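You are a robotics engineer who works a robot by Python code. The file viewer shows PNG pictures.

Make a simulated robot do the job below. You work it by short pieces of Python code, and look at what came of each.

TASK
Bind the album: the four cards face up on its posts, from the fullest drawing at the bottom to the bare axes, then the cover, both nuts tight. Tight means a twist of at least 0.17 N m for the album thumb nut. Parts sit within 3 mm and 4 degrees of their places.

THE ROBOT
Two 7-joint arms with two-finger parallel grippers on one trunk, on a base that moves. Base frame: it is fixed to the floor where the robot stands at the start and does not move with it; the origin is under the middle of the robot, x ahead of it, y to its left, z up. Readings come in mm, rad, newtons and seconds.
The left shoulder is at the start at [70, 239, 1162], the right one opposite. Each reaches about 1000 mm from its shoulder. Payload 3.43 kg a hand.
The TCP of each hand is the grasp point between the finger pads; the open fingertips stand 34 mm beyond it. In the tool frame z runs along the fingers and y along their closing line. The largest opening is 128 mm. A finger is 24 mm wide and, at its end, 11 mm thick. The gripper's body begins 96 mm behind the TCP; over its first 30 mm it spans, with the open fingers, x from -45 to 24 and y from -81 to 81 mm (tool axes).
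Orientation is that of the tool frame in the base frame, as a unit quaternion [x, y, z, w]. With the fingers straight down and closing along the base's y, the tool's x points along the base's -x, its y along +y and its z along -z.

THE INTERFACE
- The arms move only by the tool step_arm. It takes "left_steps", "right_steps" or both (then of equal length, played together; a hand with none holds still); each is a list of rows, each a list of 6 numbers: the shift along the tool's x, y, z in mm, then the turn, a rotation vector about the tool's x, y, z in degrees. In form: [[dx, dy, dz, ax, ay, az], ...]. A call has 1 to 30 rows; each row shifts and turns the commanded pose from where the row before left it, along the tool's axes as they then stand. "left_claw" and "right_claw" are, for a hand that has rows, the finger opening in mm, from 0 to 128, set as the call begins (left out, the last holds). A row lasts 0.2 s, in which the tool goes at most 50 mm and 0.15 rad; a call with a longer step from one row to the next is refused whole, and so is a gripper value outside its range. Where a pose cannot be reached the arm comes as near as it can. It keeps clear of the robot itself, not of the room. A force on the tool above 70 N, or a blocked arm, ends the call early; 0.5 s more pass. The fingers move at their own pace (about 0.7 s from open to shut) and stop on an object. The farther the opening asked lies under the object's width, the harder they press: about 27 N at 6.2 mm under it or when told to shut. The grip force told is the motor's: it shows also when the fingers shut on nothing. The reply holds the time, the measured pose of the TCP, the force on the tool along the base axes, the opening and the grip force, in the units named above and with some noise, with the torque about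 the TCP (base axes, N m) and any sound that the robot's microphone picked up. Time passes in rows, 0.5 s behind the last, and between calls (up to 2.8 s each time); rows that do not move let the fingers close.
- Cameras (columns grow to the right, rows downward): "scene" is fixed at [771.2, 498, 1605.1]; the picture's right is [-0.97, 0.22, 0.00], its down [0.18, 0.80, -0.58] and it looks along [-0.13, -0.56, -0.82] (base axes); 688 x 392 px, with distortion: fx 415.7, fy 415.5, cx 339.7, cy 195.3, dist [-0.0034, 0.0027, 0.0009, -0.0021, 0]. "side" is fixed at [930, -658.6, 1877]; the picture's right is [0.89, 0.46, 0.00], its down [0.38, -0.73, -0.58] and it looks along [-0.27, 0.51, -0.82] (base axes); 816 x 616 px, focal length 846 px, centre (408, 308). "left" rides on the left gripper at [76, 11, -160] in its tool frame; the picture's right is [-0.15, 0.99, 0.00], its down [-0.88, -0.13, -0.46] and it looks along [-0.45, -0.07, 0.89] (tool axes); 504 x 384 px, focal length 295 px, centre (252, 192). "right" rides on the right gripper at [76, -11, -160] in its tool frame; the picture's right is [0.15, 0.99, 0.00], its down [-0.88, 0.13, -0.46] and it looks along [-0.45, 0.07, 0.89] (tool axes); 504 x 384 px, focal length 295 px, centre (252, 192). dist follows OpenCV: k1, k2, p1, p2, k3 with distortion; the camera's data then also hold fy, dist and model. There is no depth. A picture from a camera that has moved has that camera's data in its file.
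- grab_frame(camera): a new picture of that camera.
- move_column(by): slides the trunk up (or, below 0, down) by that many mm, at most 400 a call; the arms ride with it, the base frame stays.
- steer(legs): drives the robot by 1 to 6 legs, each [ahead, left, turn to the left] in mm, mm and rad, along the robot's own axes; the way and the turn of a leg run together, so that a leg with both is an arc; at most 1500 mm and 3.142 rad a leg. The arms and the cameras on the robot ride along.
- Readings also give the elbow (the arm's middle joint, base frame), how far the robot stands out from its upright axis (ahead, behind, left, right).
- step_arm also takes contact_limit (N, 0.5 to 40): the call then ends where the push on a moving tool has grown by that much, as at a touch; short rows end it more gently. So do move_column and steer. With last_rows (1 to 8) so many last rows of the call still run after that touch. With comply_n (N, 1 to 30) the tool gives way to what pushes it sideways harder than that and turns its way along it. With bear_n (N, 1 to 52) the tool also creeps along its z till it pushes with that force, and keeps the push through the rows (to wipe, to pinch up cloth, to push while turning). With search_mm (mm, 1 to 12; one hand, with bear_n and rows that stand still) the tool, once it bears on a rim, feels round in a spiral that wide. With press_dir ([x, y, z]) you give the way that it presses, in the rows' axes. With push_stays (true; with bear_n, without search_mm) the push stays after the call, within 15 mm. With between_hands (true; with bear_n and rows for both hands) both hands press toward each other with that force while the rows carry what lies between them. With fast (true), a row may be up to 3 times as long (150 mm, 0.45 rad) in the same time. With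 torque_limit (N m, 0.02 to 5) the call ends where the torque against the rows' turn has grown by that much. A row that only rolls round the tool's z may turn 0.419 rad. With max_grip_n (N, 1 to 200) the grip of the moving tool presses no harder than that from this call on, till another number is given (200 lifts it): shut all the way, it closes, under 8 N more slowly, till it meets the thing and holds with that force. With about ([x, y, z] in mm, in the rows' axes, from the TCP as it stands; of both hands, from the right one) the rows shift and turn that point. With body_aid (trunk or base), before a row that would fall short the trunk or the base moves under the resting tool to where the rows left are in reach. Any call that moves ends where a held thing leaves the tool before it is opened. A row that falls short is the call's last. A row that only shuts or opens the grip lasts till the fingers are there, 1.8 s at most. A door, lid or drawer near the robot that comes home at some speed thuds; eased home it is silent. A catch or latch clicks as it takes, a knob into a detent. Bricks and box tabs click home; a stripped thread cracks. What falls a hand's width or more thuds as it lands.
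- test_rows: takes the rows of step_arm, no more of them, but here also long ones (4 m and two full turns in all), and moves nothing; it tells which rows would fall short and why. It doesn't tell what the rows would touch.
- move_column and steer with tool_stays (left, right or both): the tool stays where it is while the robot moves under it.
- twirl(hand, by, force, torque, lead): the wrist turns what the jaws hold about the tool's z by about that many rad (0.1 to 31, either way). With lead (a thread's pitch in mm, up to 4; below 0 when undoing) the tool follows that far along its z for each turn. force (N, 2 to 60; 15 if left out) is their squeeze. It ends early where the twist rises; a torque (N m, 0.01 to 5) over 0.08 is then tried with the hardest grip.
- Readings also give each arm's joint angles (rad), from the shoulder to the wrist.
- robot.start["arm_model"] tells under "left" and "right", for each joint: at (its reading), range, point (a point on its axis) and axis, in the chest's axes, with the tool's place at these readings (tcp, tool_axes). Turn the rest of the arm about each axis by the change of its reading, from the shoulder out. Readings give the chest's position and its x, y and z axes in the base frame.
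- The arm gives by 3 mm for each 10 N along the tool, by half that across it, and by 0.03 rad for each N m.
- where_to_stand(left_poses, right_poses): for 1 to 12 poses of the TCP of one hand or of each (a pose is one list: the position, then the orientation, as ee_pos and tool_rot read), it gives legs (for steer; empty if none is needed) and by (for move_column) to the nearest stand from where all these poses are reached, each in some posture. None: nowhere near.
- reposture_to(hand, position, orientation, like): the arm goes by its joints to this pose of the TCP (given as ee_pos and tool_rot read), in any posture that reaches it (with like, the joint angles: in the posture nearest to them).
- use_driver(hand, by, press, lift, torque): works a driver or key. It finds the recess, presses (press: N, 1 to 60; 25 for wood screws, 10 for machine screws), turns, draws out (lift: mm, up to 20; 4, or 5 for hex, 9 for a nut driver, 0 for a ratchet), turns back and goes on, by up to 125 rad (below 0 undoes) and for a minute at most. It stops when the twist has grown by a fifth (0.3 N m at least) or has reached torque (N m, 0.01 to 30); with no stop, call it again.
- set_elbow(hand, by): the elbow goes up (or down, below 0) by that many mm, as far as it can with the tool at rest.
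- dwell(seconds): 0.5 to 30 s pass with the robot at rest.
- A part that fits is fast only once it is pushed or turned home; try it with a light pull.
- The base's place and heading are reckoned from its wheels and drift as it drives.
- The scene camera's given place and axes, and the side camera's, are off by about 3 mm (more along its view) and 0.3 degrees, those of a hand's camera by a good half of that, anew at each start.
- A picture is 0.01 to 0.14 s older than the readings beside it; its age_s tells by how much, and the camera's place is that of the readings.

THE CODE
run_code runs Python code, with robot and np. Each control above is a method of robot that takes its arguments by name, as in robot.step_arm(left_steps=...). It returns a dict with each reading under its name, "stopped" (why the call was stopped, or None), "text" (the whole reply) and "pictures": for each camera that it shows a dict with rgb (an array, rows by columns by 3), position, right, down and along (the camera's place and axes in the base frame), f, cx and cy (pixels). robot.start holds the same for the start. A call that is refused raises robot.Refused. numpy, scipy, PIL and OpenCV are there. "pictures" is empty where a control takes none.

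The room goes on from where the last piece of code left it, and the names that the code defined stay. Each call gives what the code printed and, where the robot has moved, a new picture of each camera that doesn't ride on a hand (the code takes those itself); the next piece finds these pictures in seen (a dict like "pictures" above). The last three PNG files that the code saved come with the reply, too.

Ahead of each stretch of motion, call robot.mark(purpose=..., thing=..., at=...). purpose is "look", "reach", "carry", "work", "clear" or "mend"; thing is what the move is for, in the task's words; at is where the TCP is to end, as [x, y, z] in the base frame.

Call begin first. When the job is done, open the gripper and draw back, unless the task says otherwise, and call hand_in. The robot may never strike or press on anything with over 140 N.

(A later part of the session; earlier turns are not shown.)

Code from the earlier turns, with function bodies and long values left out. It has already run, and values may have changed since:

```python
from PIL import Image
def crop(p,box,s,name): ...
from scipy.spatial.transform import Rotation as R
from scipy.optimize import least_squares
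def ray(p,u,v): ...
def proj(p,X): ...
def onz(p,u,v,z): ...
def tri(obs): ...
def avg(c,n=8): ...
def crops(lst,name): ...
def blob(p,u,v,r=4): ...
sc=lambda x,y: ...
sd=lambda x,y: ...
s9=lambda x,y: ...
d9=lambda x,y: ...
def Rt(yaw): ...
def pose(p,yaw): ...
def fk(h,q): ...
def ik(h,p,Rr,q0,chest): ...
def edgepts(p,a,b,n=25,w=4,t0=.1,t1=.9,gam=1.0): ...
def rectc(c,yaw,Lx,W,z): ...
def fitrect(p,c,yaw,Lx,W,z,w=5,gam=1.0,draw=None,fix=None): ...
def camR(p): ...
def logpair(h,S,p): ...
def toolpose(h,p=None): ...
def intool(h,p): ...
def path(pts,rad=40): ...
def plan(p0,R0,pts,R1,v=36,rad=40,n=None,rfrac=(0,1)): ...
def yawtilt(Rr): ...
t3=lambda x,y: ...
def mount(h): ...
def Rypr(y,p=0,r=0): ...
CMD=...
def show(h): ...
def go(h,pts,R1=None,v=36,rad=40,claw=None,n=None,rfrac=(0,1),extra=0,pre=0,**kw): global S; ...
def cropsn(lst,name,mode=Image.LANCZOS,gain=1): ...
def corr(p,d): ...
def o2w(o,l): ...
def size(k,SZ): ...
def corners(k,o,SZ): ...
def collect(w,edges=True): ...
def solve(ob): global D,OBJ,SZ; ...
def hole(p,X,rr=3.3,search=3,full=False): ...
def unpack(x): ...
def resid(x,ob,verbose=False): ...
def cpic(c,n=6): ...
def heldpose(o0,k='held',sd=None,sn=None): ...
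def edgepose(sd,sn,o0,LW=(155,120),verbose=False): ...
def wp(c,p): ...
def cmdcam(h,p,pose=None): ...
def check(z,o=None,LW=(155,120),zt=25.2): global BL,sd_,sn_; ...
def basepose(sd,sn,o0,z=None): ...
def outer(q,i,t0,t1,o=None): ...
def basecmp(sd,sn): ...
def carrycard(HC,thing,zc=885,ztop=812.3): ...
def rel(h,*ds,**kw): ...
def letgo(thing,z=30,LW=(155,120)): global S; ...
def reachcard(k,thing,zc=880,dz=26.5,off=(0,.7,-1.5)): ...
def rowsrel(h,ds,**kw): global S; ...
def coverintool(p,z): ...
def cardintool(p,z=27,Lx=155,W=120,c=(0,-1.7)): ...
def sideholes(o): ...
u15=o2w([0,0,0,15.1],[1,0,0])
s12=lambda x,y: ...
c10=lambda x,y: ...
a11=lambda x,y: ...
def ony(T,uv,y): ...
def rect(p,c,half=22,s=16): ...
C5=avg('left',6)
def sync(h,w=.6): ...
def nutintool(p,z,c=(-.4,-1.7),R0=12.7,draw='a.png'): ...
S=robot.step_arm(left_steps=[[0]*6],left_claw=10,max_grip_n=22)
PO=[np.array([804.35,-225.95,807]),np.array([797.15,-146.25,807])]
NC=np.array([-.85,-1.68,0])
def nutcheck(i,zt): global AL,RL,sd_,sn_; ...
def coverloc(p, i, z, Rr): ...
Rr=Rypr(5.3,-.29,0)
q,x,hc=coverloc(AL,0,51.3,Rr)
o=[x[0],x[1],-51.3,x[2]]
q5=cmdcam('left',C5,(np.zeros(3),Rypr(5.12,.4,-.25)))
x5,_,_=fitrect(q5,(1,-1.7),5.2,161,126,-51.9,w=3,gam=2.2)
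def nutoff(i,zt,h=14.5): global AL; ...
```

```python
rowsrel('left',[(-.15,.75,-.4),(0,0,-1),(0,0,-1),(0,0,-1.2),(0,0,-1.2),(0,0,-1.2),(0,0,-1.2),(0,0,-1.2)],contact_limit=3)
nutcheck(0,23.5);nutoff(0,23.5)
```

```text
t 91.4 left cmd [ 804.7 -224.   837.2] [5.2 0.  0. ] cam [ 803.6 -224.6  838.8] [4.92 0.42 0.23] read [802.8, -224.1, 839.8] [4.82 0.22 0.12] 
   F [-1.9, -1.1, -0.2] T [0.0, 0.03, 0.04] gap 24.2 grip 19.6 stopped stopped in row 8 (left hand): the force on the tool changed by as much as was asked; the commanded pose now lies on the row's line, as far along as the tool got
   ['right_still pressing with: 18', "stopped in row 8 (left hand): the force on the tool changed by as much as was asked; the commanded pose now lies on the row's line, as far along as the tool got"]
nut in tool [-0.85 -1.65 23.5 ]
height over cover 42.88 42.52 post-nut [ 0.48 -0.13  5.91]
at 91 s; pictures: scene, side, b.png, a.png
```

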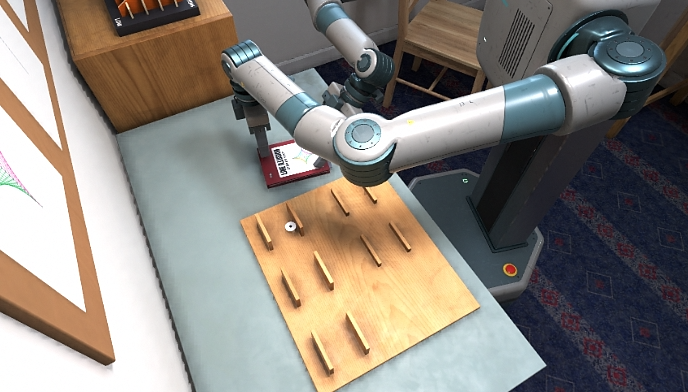

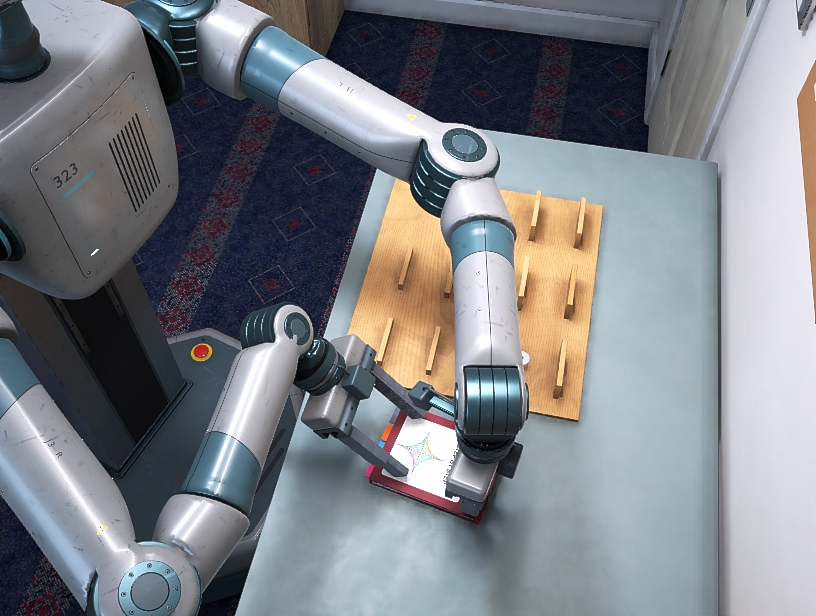

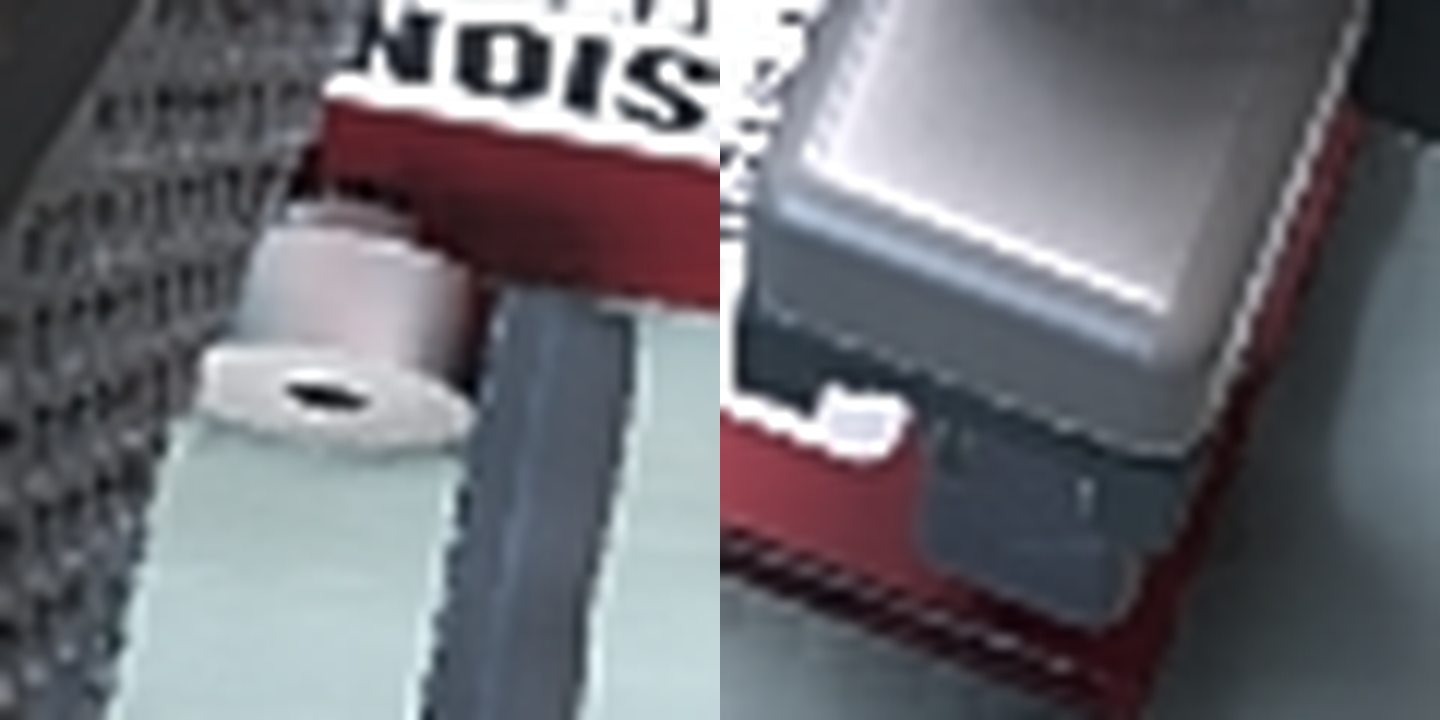

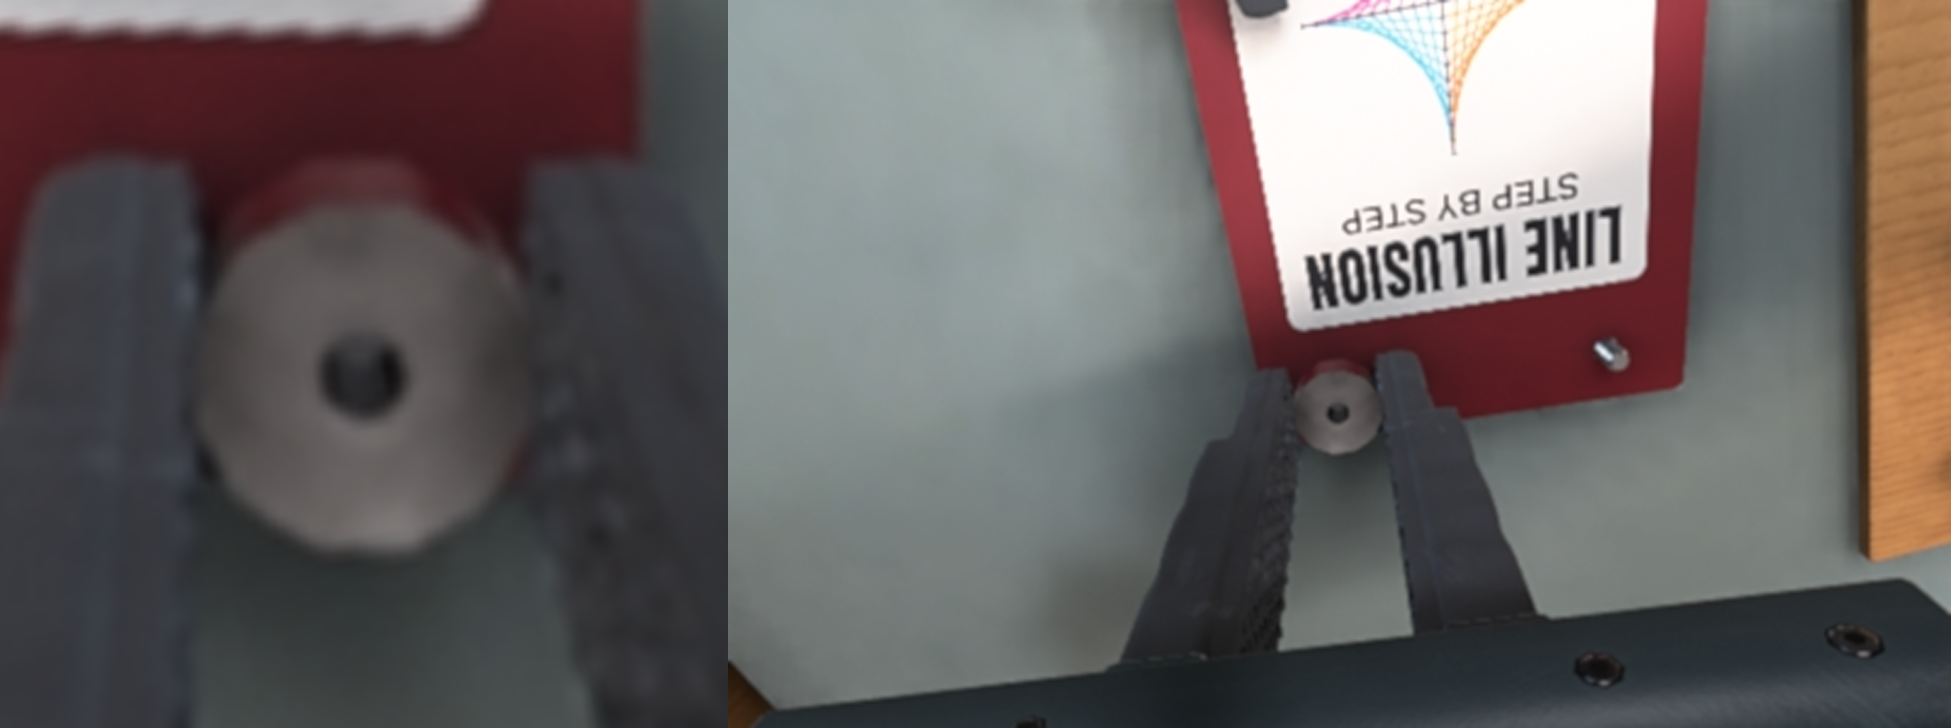

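```python
print(robot.test_rows(left_steps=[[0,0,0,0,0,20]]*11)['text'])
print(robot.test_rows(left_steps=[[0,0,0,0,0,-20]]*5)['text'])
robot.mark(purpose='work',thing='first album thumb nut',at=[803.3,-224.3,835])
S=robot.step_arm(left_steps=[[0,0,0,0,0,a] for a in(0,8,16,22,22,14,8)],bear_n=4,torque_limit=.15);show('left');print(S['text'])
nutcheck(0,23.5)
```

```text
every row is in reach
every row is in reach
t 93.7 left cmd [ 804.7 -224.   837.2] [5.2 0.  0. ] cam [ 805.2 -224.6  838.7] [-84.73   0.17  -0.13] read [804.5, -224.1, 838.8] [-84.73   0.33  -0.15] 
   F [-0.8, -0.3, 2.6] T [0.04, 0.02, 0.05] gap 24.2 grip 20.2 stopped None
   ['right_still pressing with: 18']
t: 93.7
left_ee_pos: [804.5, -224.1, 838.8]
left_tool_rot: [0.674, 0.739, 0.001, -0.003]
left_contact_force: [-0.8, -0.3, 2.6]
left_wrist_torque: [0.04, 0.02, 0.05]
left_finger_gap: 24.2
left_gripper_force: 20.2
left_joint angles: [1.391, 0.061, -1.499, 1.175, 1.381, -1.559, -0.374]
left_elbow: [623.0, 59.8, 1088.1]
right_ee_pos: [670.1, -195.7, 829.8]
right_tool_rot: [-0.098, 0.938, 0.036, 0.332]
right_contact_force: [0.2, 1.4, 17.6]
right_still pressing with: 18
right_wrist_torque: [-0.02, -0.2, 0.01]
right_finger_gap: 80.2
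right_gripper_force: 0.1
right_joint angles: [1.216, 0.431, -1.658, 2.243, -2.653, 1.611, -1.548]
right_elbow: [576.9, -560.8, 1018.1]
left joints allow a turn about the tool's z of: [2.618, -3.491]
trunk travel left (down, up): [-643.0, 297.0]
robot x, y, heading: [131.2, -176.1, 0.002]
stands out: [742.0, 299.0, 309.0, 456.0]
chest position: [133.3, -172.6, 1162.2]
chest axes: [[1.0, 0.0016, -0.0029], [-0.0016, 1.0, 0.0004], [0.0029, -0.0004, 1.0]]
nut in tool [-0.96 -1.8  23.5 ]
at 94 s; pictures: scene, side, a.png, b.png
```

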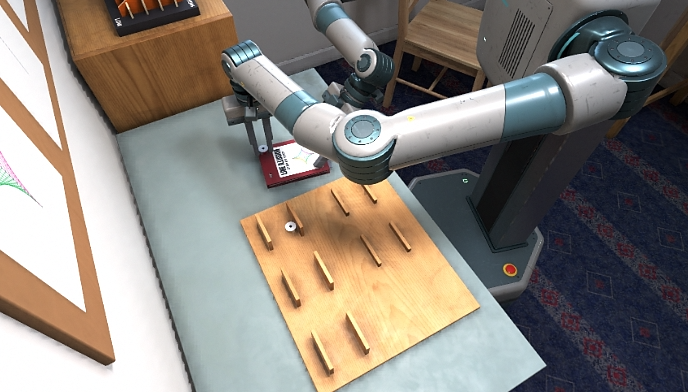

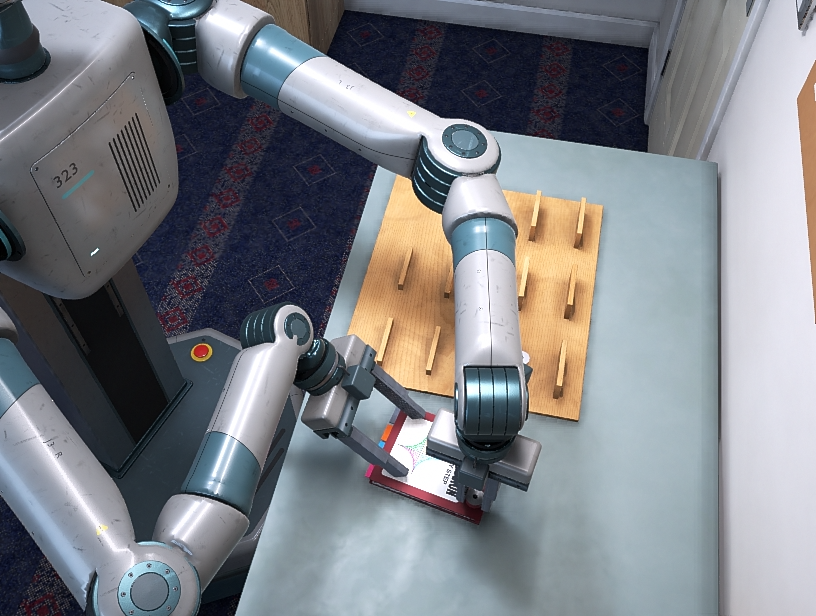

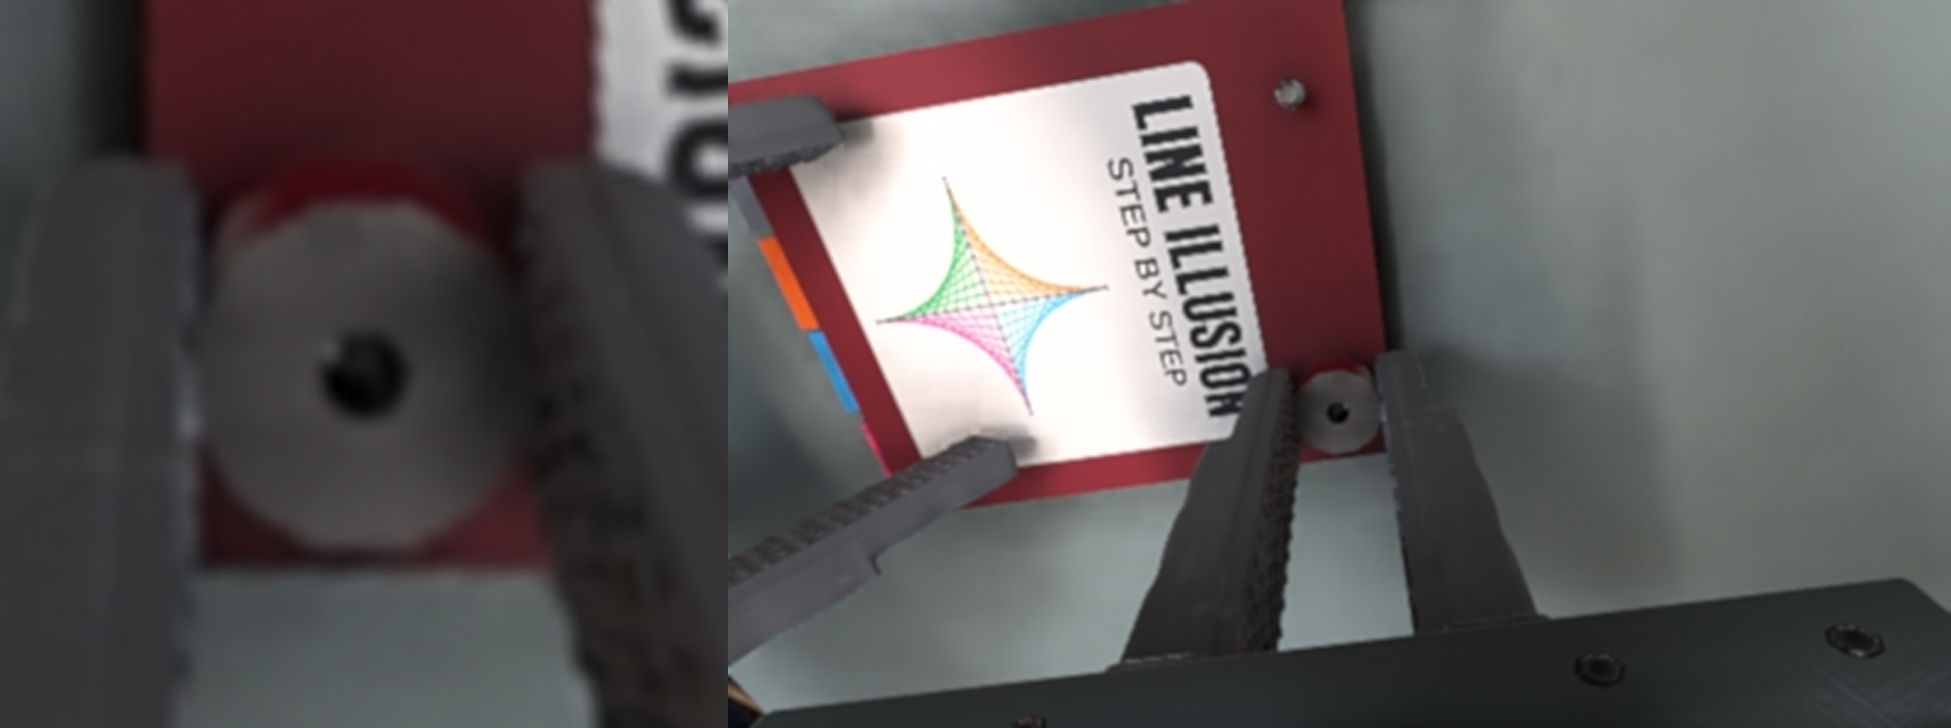

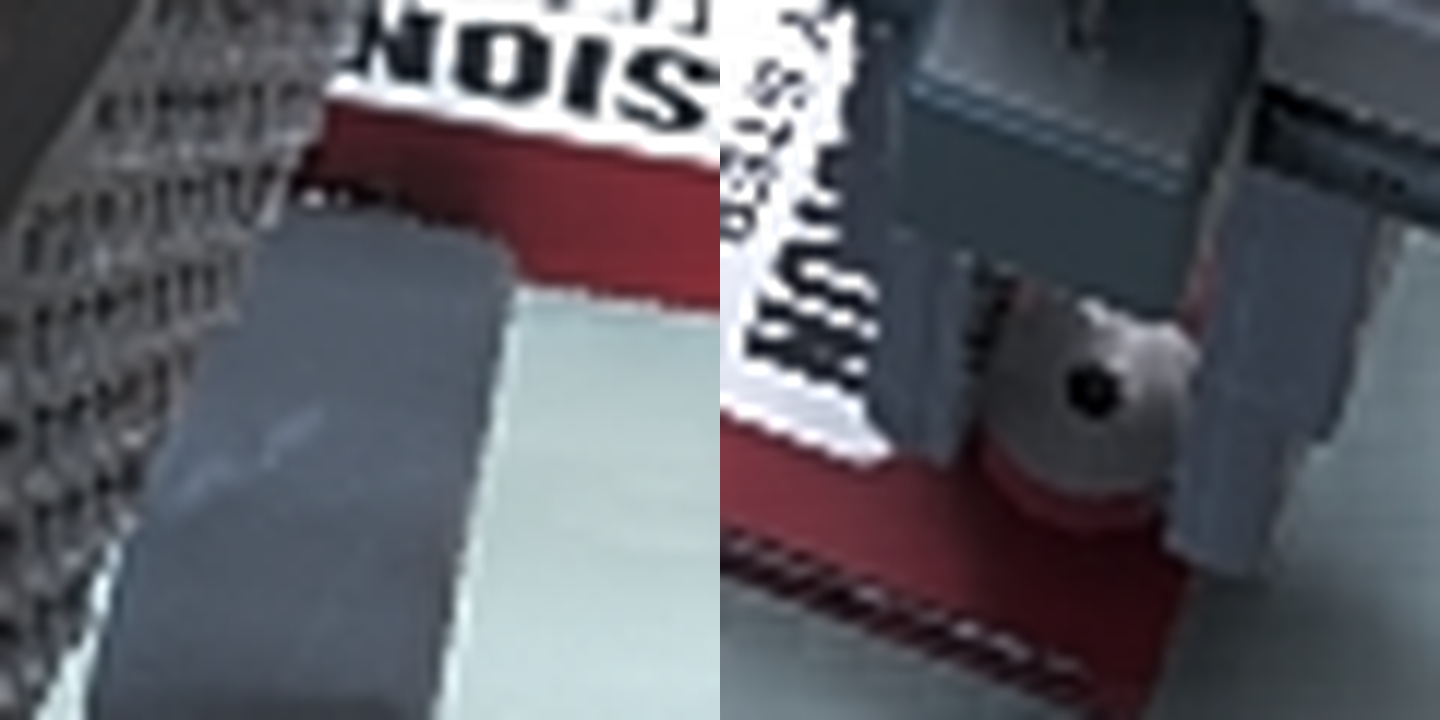

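```python
S=robot.twirl(hand='left',by=31,force=15,torque=0.25,lead=1.0);print(S['text'])
nutcheck(0,23.5)
```

```text
t: 161.6
left_ee_pos: [801.9, -227.5, 838.0]
left_tool_rot: [0.994, 0.113, -0.003, -0.007]
left_contact_force: [-0.5, 0.0, -0.3]
left_mean force: [0.27, -0.15, -0.37]
left_wrist_torque: [0.0, -0.02, 0.01]
left_finger_gap: 38.4
left_gripper_force: 0.1
left_joint angles: [1.203, 0.003, -1.145, 1.162, 1.052, -1.794, -1.897]
left_elbow: [601.6, 39.5, 1021.2]
right_ee_pos: [670.0, -196.0, 830.2]
right_tool_rot: [-0.097, 0.938, 0.036, 0.332]
right_contact_force: [-0.9, 0.3, 18.7]
right_mean force: [0.03, 0.08, 18.96]
right_still pressing with: 18
right_wrist_torque: [-0.01, -0.23, -0.02]
right_finger_gap: 80.2
right_gripper_force: 0.1
right_joint angles: [1.216, 0.431, -1.658, 2.244, -2.651, 1.614, -1.546]
right_elbow: [576.9, -560.8, 1018.1]
trunk travel left (down, up): [-643.0, 297.0]
robot x, y, heading: [131.2, -176.1, 0.002]
stands out: [774.0, 299.0, 308.0, 456.0]
chest position: [133.3, -172.8, 1162.2]
chest axes: [[1.0, 0.0016, -0.003], [-0.0016, 1.0, 0.0006], [0.003, -0.0006, 1.0]]
fingers rolled: 23.789
strokes: 11
stopped: the twist at the wrist rose to the torque asked for
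nut in tool [ 0.07 -2.14 23.5 ]
at 162 s; pictures: scene, side, a.png, b.png
```

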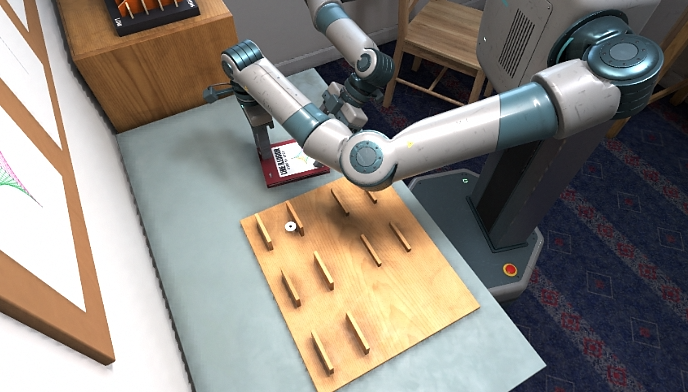

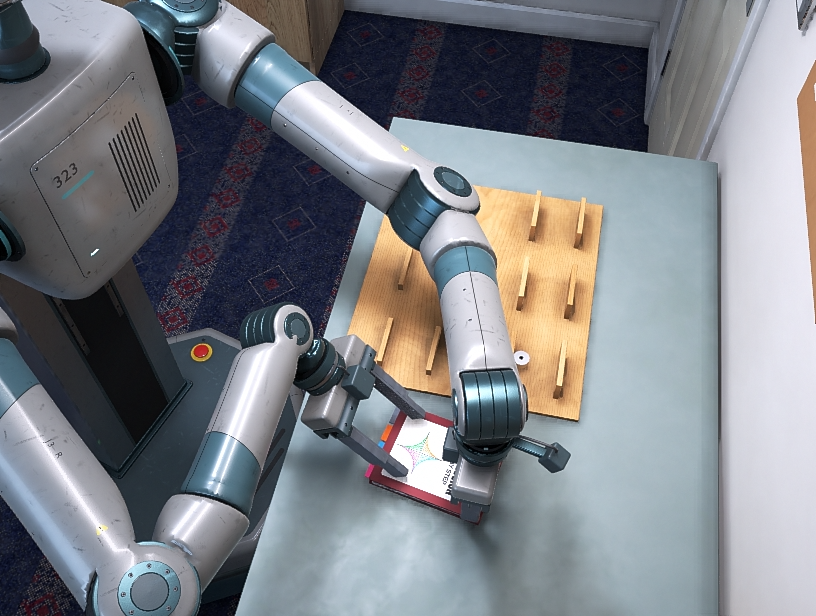

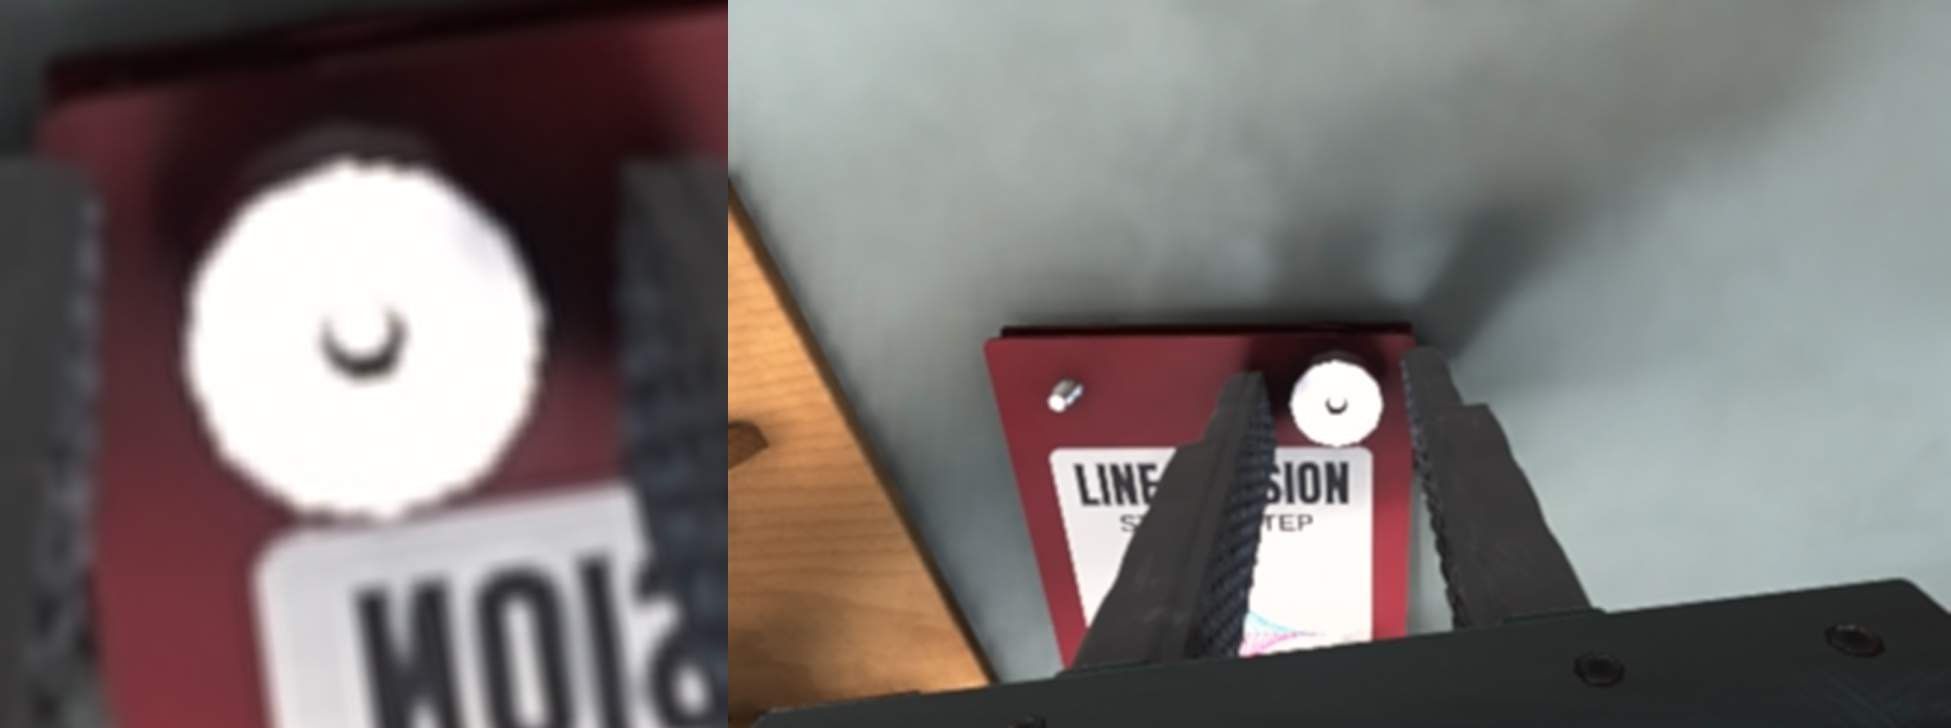

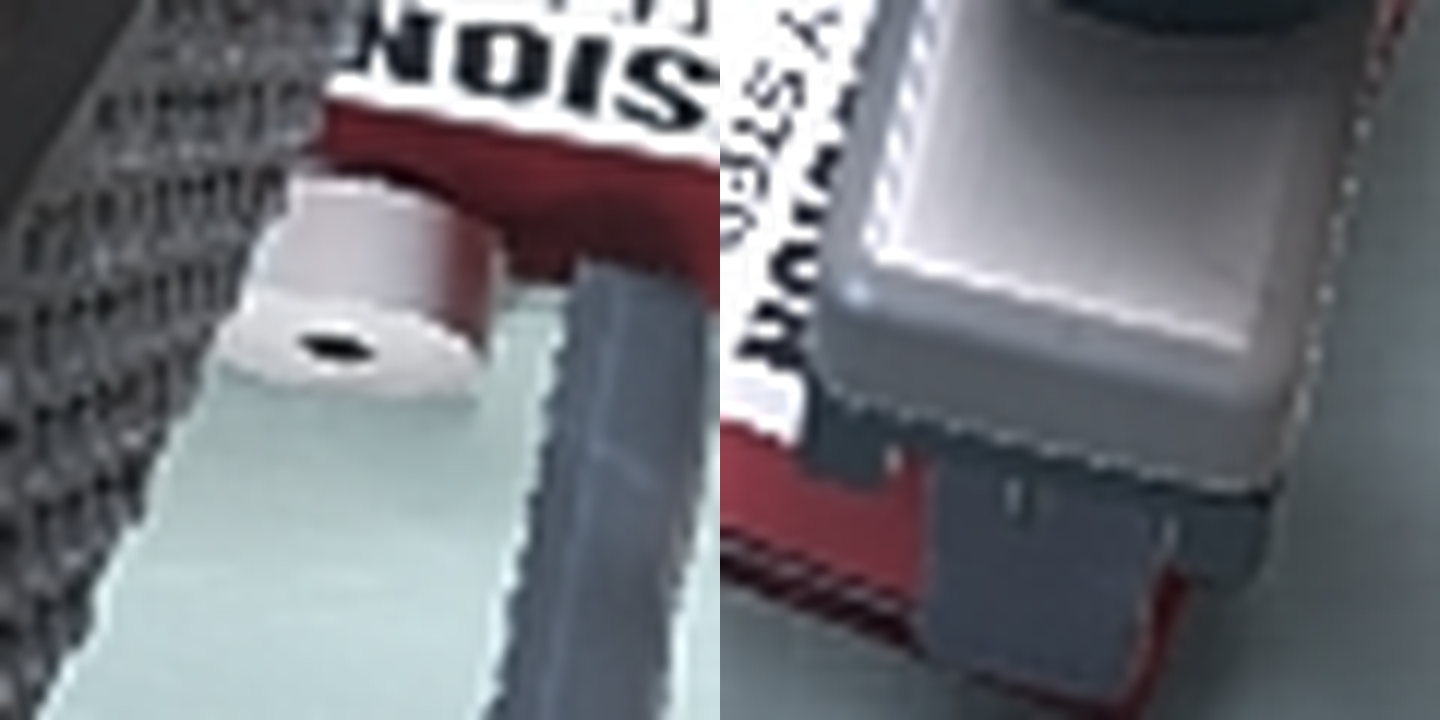

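```python
R1st=RL
sync('left',1.0);print(CMD['left'][0],yawtilt(CMD['left'][1]))
Rn=Rt(-164.9);tg=np.array([772.5,9.6,866])-Rn.apply([-3.85,-1.68,0]);p=CMD['left'][0]
pts=[(p[0],p[1],874),(tg[0]+1,tg[1],882),tg]
t=robot.test_rows(left_steps=plan(*CMD['left'],pts,Rn,rad=22,rfrac=(.12,.85)))['text'];print(t);assert 'every row' in t
robot.mark(purpose='reach',thing='second album thumb nut',at=(tg-[0,0,39]).tolist())
go('left',pts,Rn,rad=22,rfrac=(.12,.85),extra=1)
A17=avg('left',6);zt=(toolpose('left')[0][2]+S['left_ee_pos'][2])/2-803.9;print(zt,nutintool(A17,zt,c=(-3.85,-1.7)))
RL=avg('right',6);sd_=cpic('side');cropsn([(RL,(150,170,300,250),6),(sd_,(360,400,520,530),5)],'b.png')
```

```text
[ 802.59010984 -227.27972278  838.31978974] [-167.05   -0.24   -0.85]
every row is in reach
t 164.9 left cmd [776.7   9.  866. ] [-164.9    0.     0. ] cam [778.2   9.6 865.4] [-165.09    0.05    0.24] read [776.3, 10.1, 864.1] [-165.07   -0.04    0.34] 
   F [-0.3, 1.1, 0.6] T [0.01, 0.03, 0.0] gap 38.4 grip 0.1 stopped None
   ['right_still pressing with: 18']
60.86740447506838 [-4.82 -3.48 60.87]
at 165 s; pictures: scene, side, a.png, b.png
```

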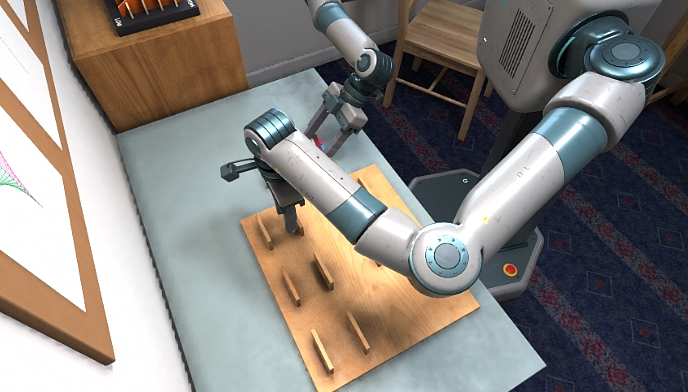

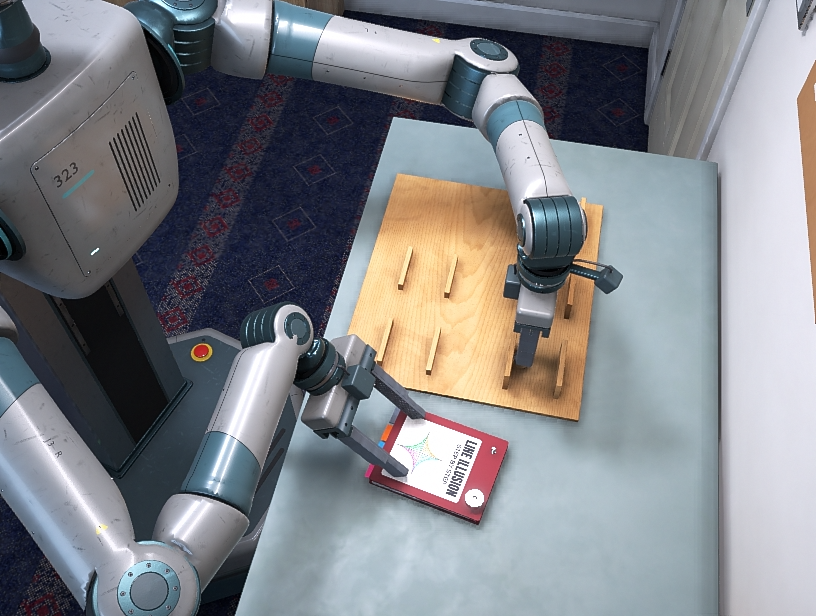

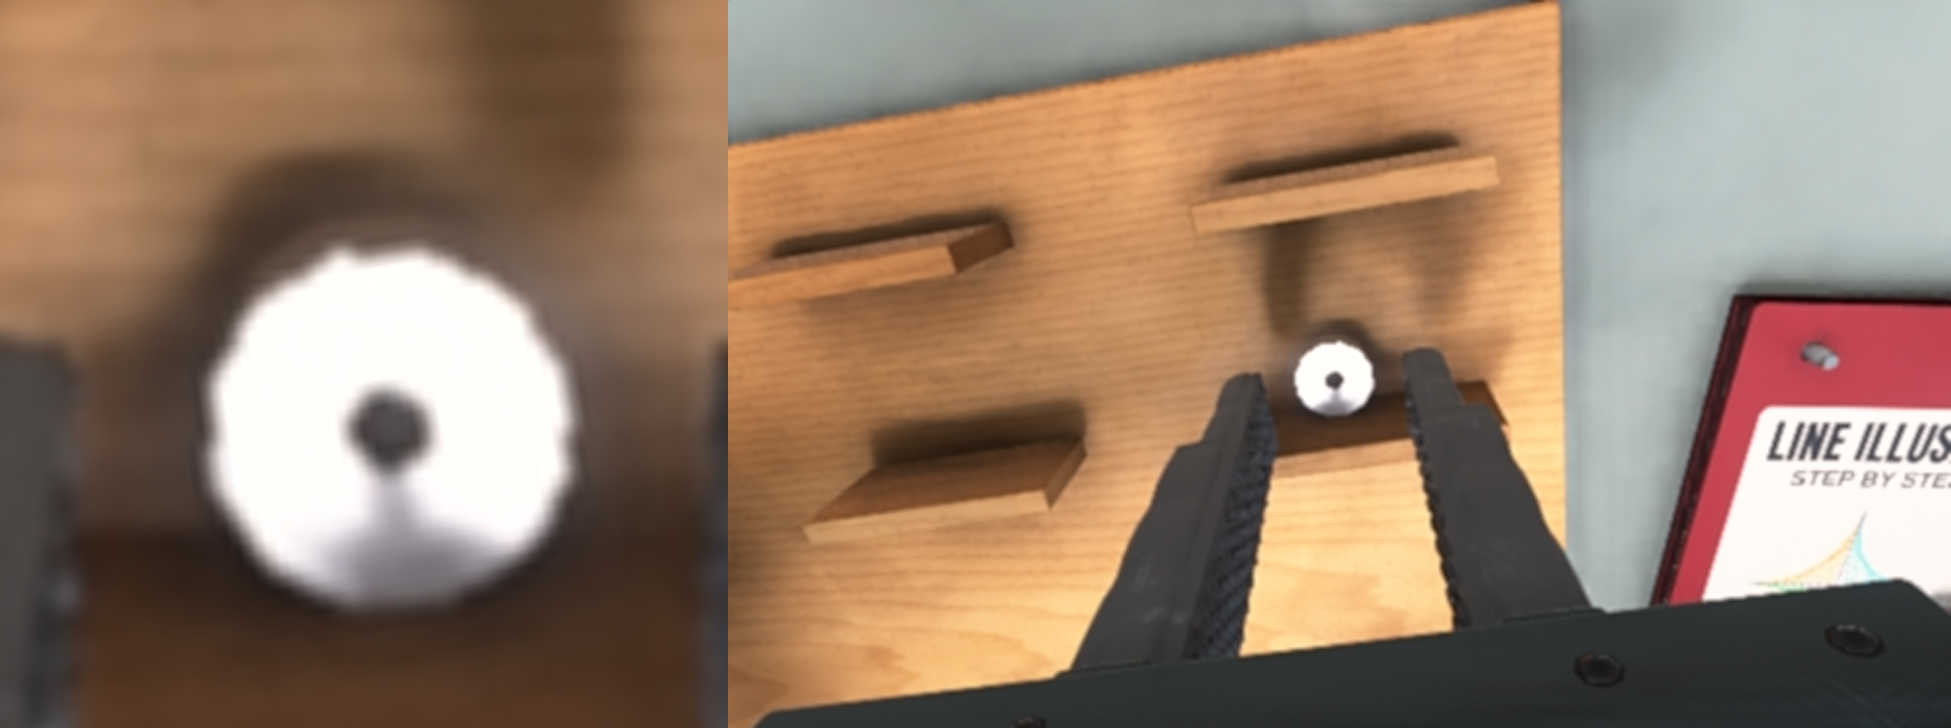

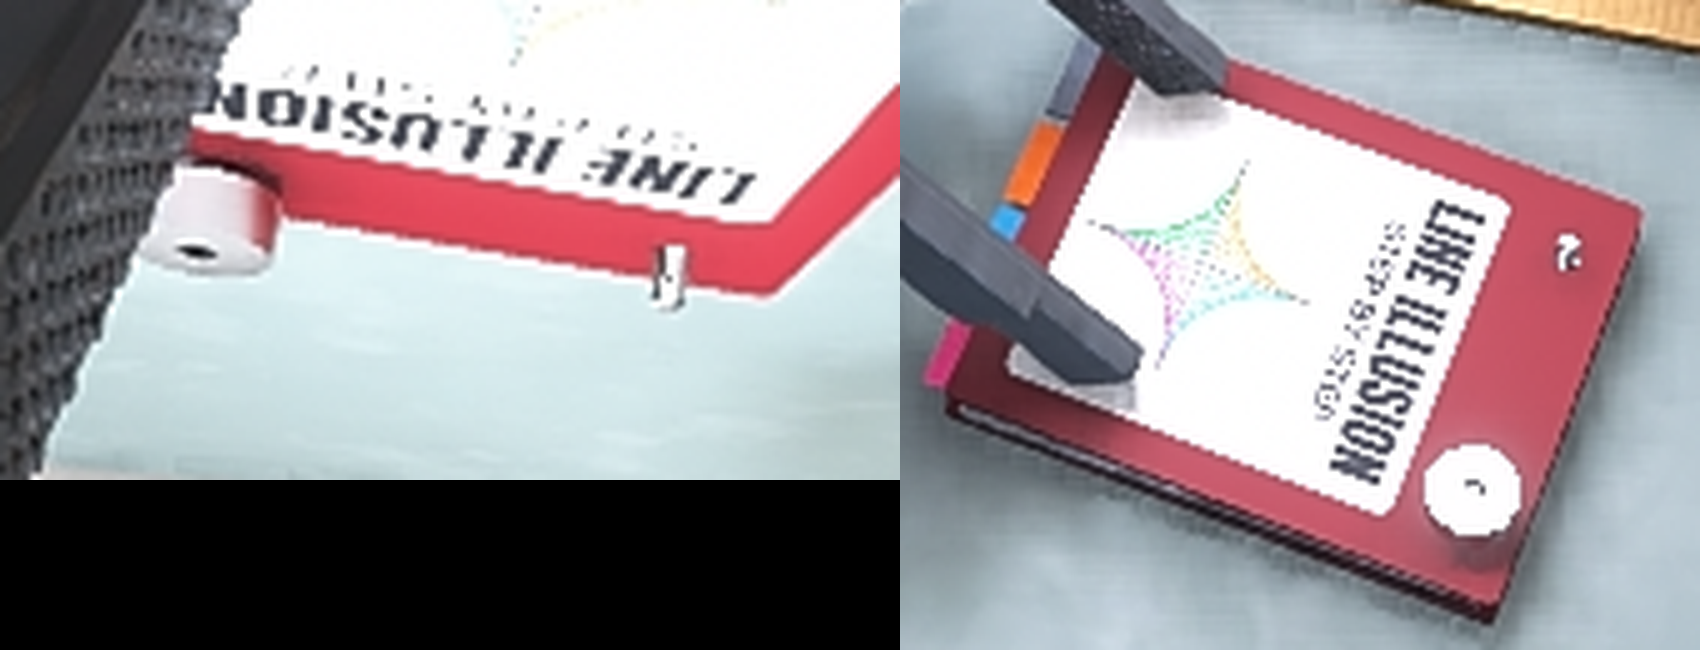

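```python
d=Rn.apply([-.6,-1.8,38]);rel('left',d*[1,1,.4],d,v=10,rad=8,contact_limit=3)
A18=avg('left',6);zt=(toolpose('left')[0][2]+S['left_ee_pos'][2])/2-803.9;n=nutintool(A18,zt,c=(-3.85,-1.7));print(n)
assert S['stopped'] is None and 20<zt<25.5 and abs(n[1]+1.7)<2.5
S=robot.step_arm(left_steps=[[0]*6],left_claw=10,max_grip_n=22);show('left')
A19=avg('left',6);zt=(zt+(toolpose('left')[0][2]+S['left_ee_pos'][2])/2-803.9)/2;n=nutintool(A19,zt,c=(-3.85,-1.7));print(n)
sdp=cpic('side',8);cropsn([(sdp,(483,438,503,464),20)],'b.png');print(fitrect(sdp,(736,-192),5.1,161,126,796.4,w=1.5))
```

```text
t 167.0 left cmd [775.6  10.6 828. ] [-164.9    0.     0. ] cam [778.3  10.5 826.1] [-165.11    0.08    0.35] read [776.4, 11.9, 827.0] [-165.18   -0.04    0.34] 
   F [-0.2, -1.0, 0.0] T [-0.01, 0.01, -0.03] gap 38.4 grip 0.0 stopped None
   ['right_still pressing with: 18']
[-5.55 -2.19 22.64]
t 167.9 left cmd [775.6  10.6 828. ] [-164.9    0.     0. ] cam [778.   10.3 825.7] [-165.12    0.07    0.38] read [776.1, 11.7, 826.6] [-165.18   -0.04    0.34] 
   F [0.2, -0.9, 0.1] T [0.0, -0.04, 0.0] gap 22.6 grip 19.8 stopped None
   ['left_mean force: [0.03, 0.11, -0.13]', 'right_mean force: [-0.23, -1.23, 18.95]', 'right_still pressing with: 18']
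[-5.4  -1.62 22.44]
(array([ 736.16, -192.08,    5.14,  161.27,  126.91]), 0.12, [25, 25, 20, 25])
at 168 s; pictures: scene, side, a.png, b.png
```

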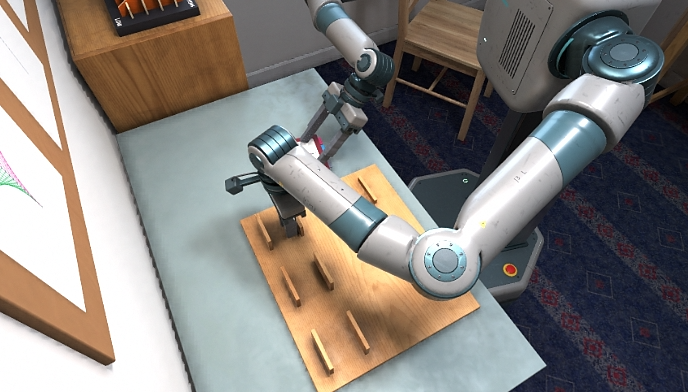

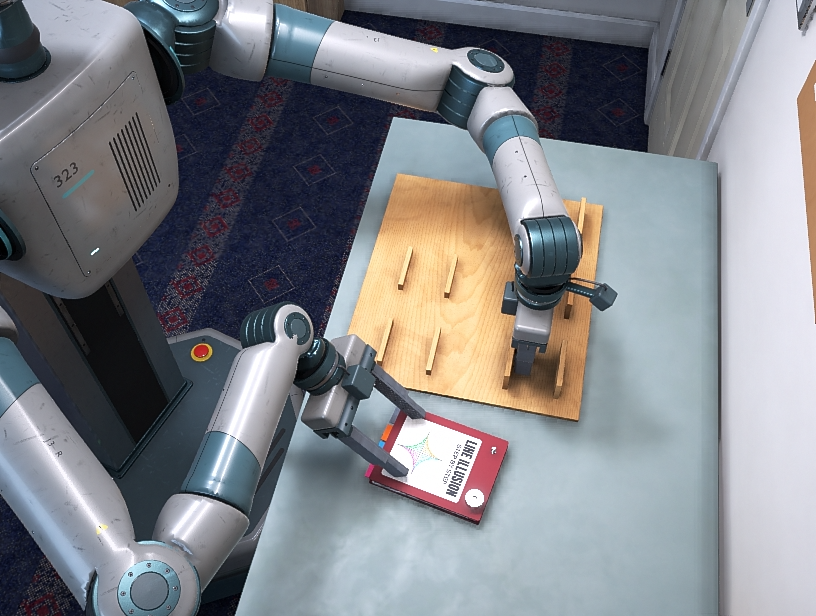

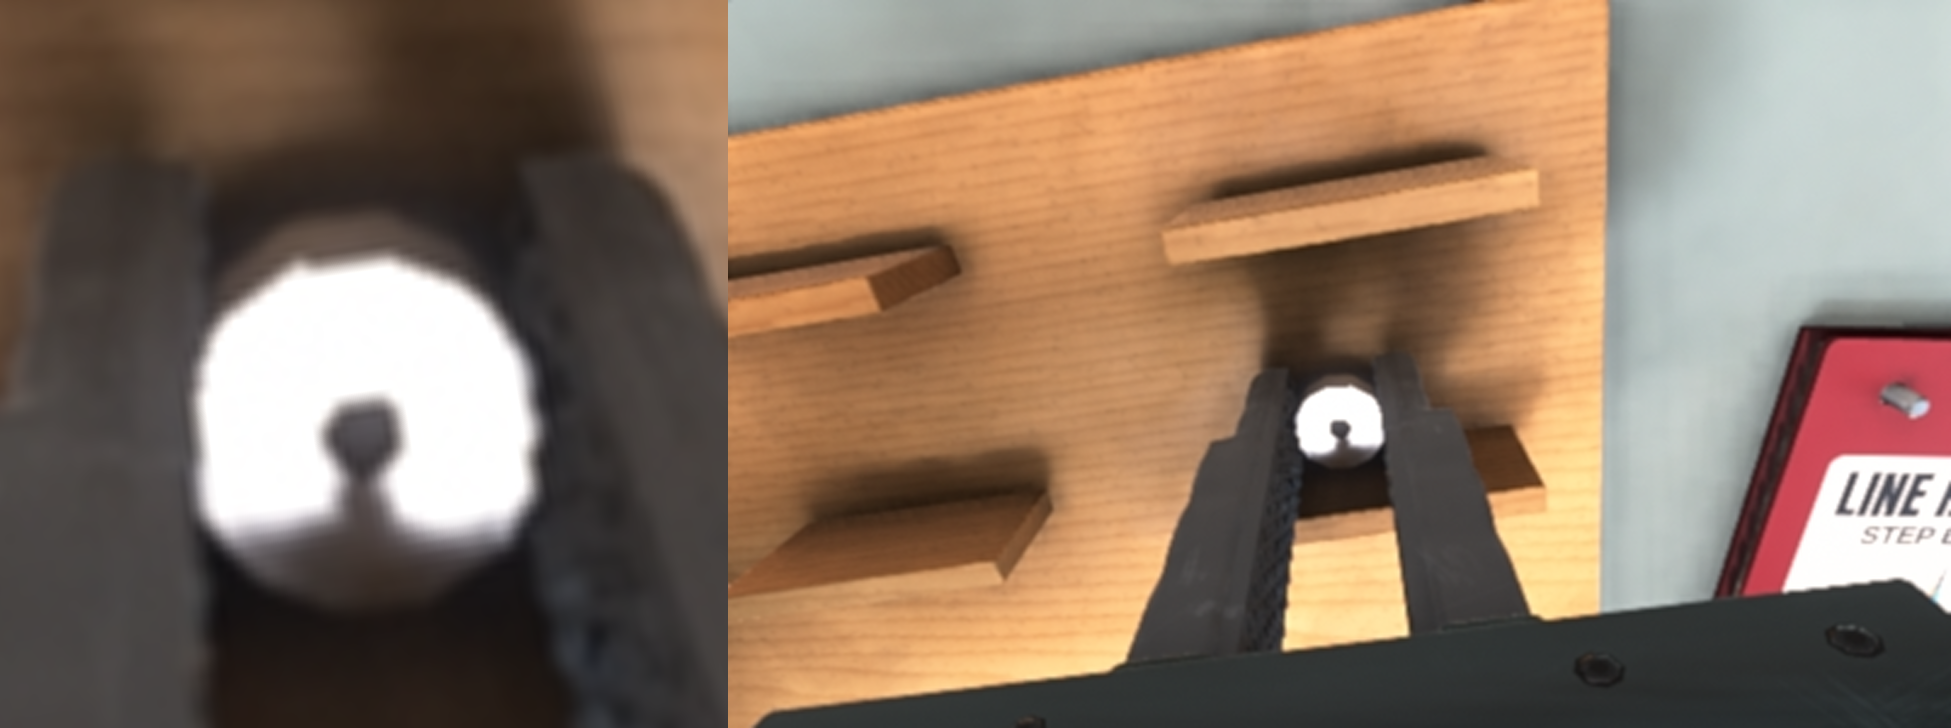

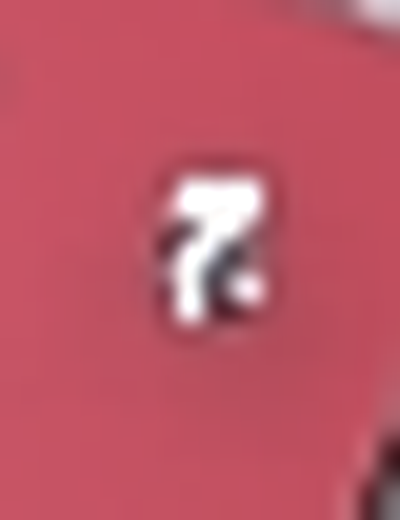

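```python
PO[1]=np.array([797.3,-146.65,807]);sync('left',.7)
Rn=Rt(-84.9);NC=np.array([-5.2,-1.65,0]);tg=PO[1]+[0,0,41.5]-Rn.apply(NC);p=CMD['left'][0]
pts=[p+u15*6+[0,0,55],(tg[0],tg[1],880),tg]
t=robot.test_rows(left_steps=plan(*CMD['left'],pts,Rn,rad=20,rfrac=(.17,.92)))['text'];print(t);assert 'every row' in t
robot.mark(purpose='carry',thing='second album thumb nut',at=(tg-[0,0,10]).tolist())
go('left',pts,Rn,rad=20,rfrac=(.17,.92),extra=2)
nutcheck(1,22.5)
```

```text
every row is in reach
t 172.3 left cmd [ 798.5 -141.3  848.5] [-84.9   0.    0. ] cam [ 799.  -141.   848.4] [-84.78   0.1    0.11] read [798.6, -140.5, 847.8] [-84.89   0.08   0.08] 
   F [-1.4, -0.2, -0.3] T [0.01, 0.02, -0.01] gap 22.6 grip 20.2 stopped None
   ['left_mean force: [0.21, 0.17, -0.5]', 'right_mean force: [-0.04, -0.38, 18.66]', 'right_still pressing with: 18']
nut in tool [-5.01 -1.75 22.5 ]
at 172 s; pictures: scene, side, a.png, b.png
```

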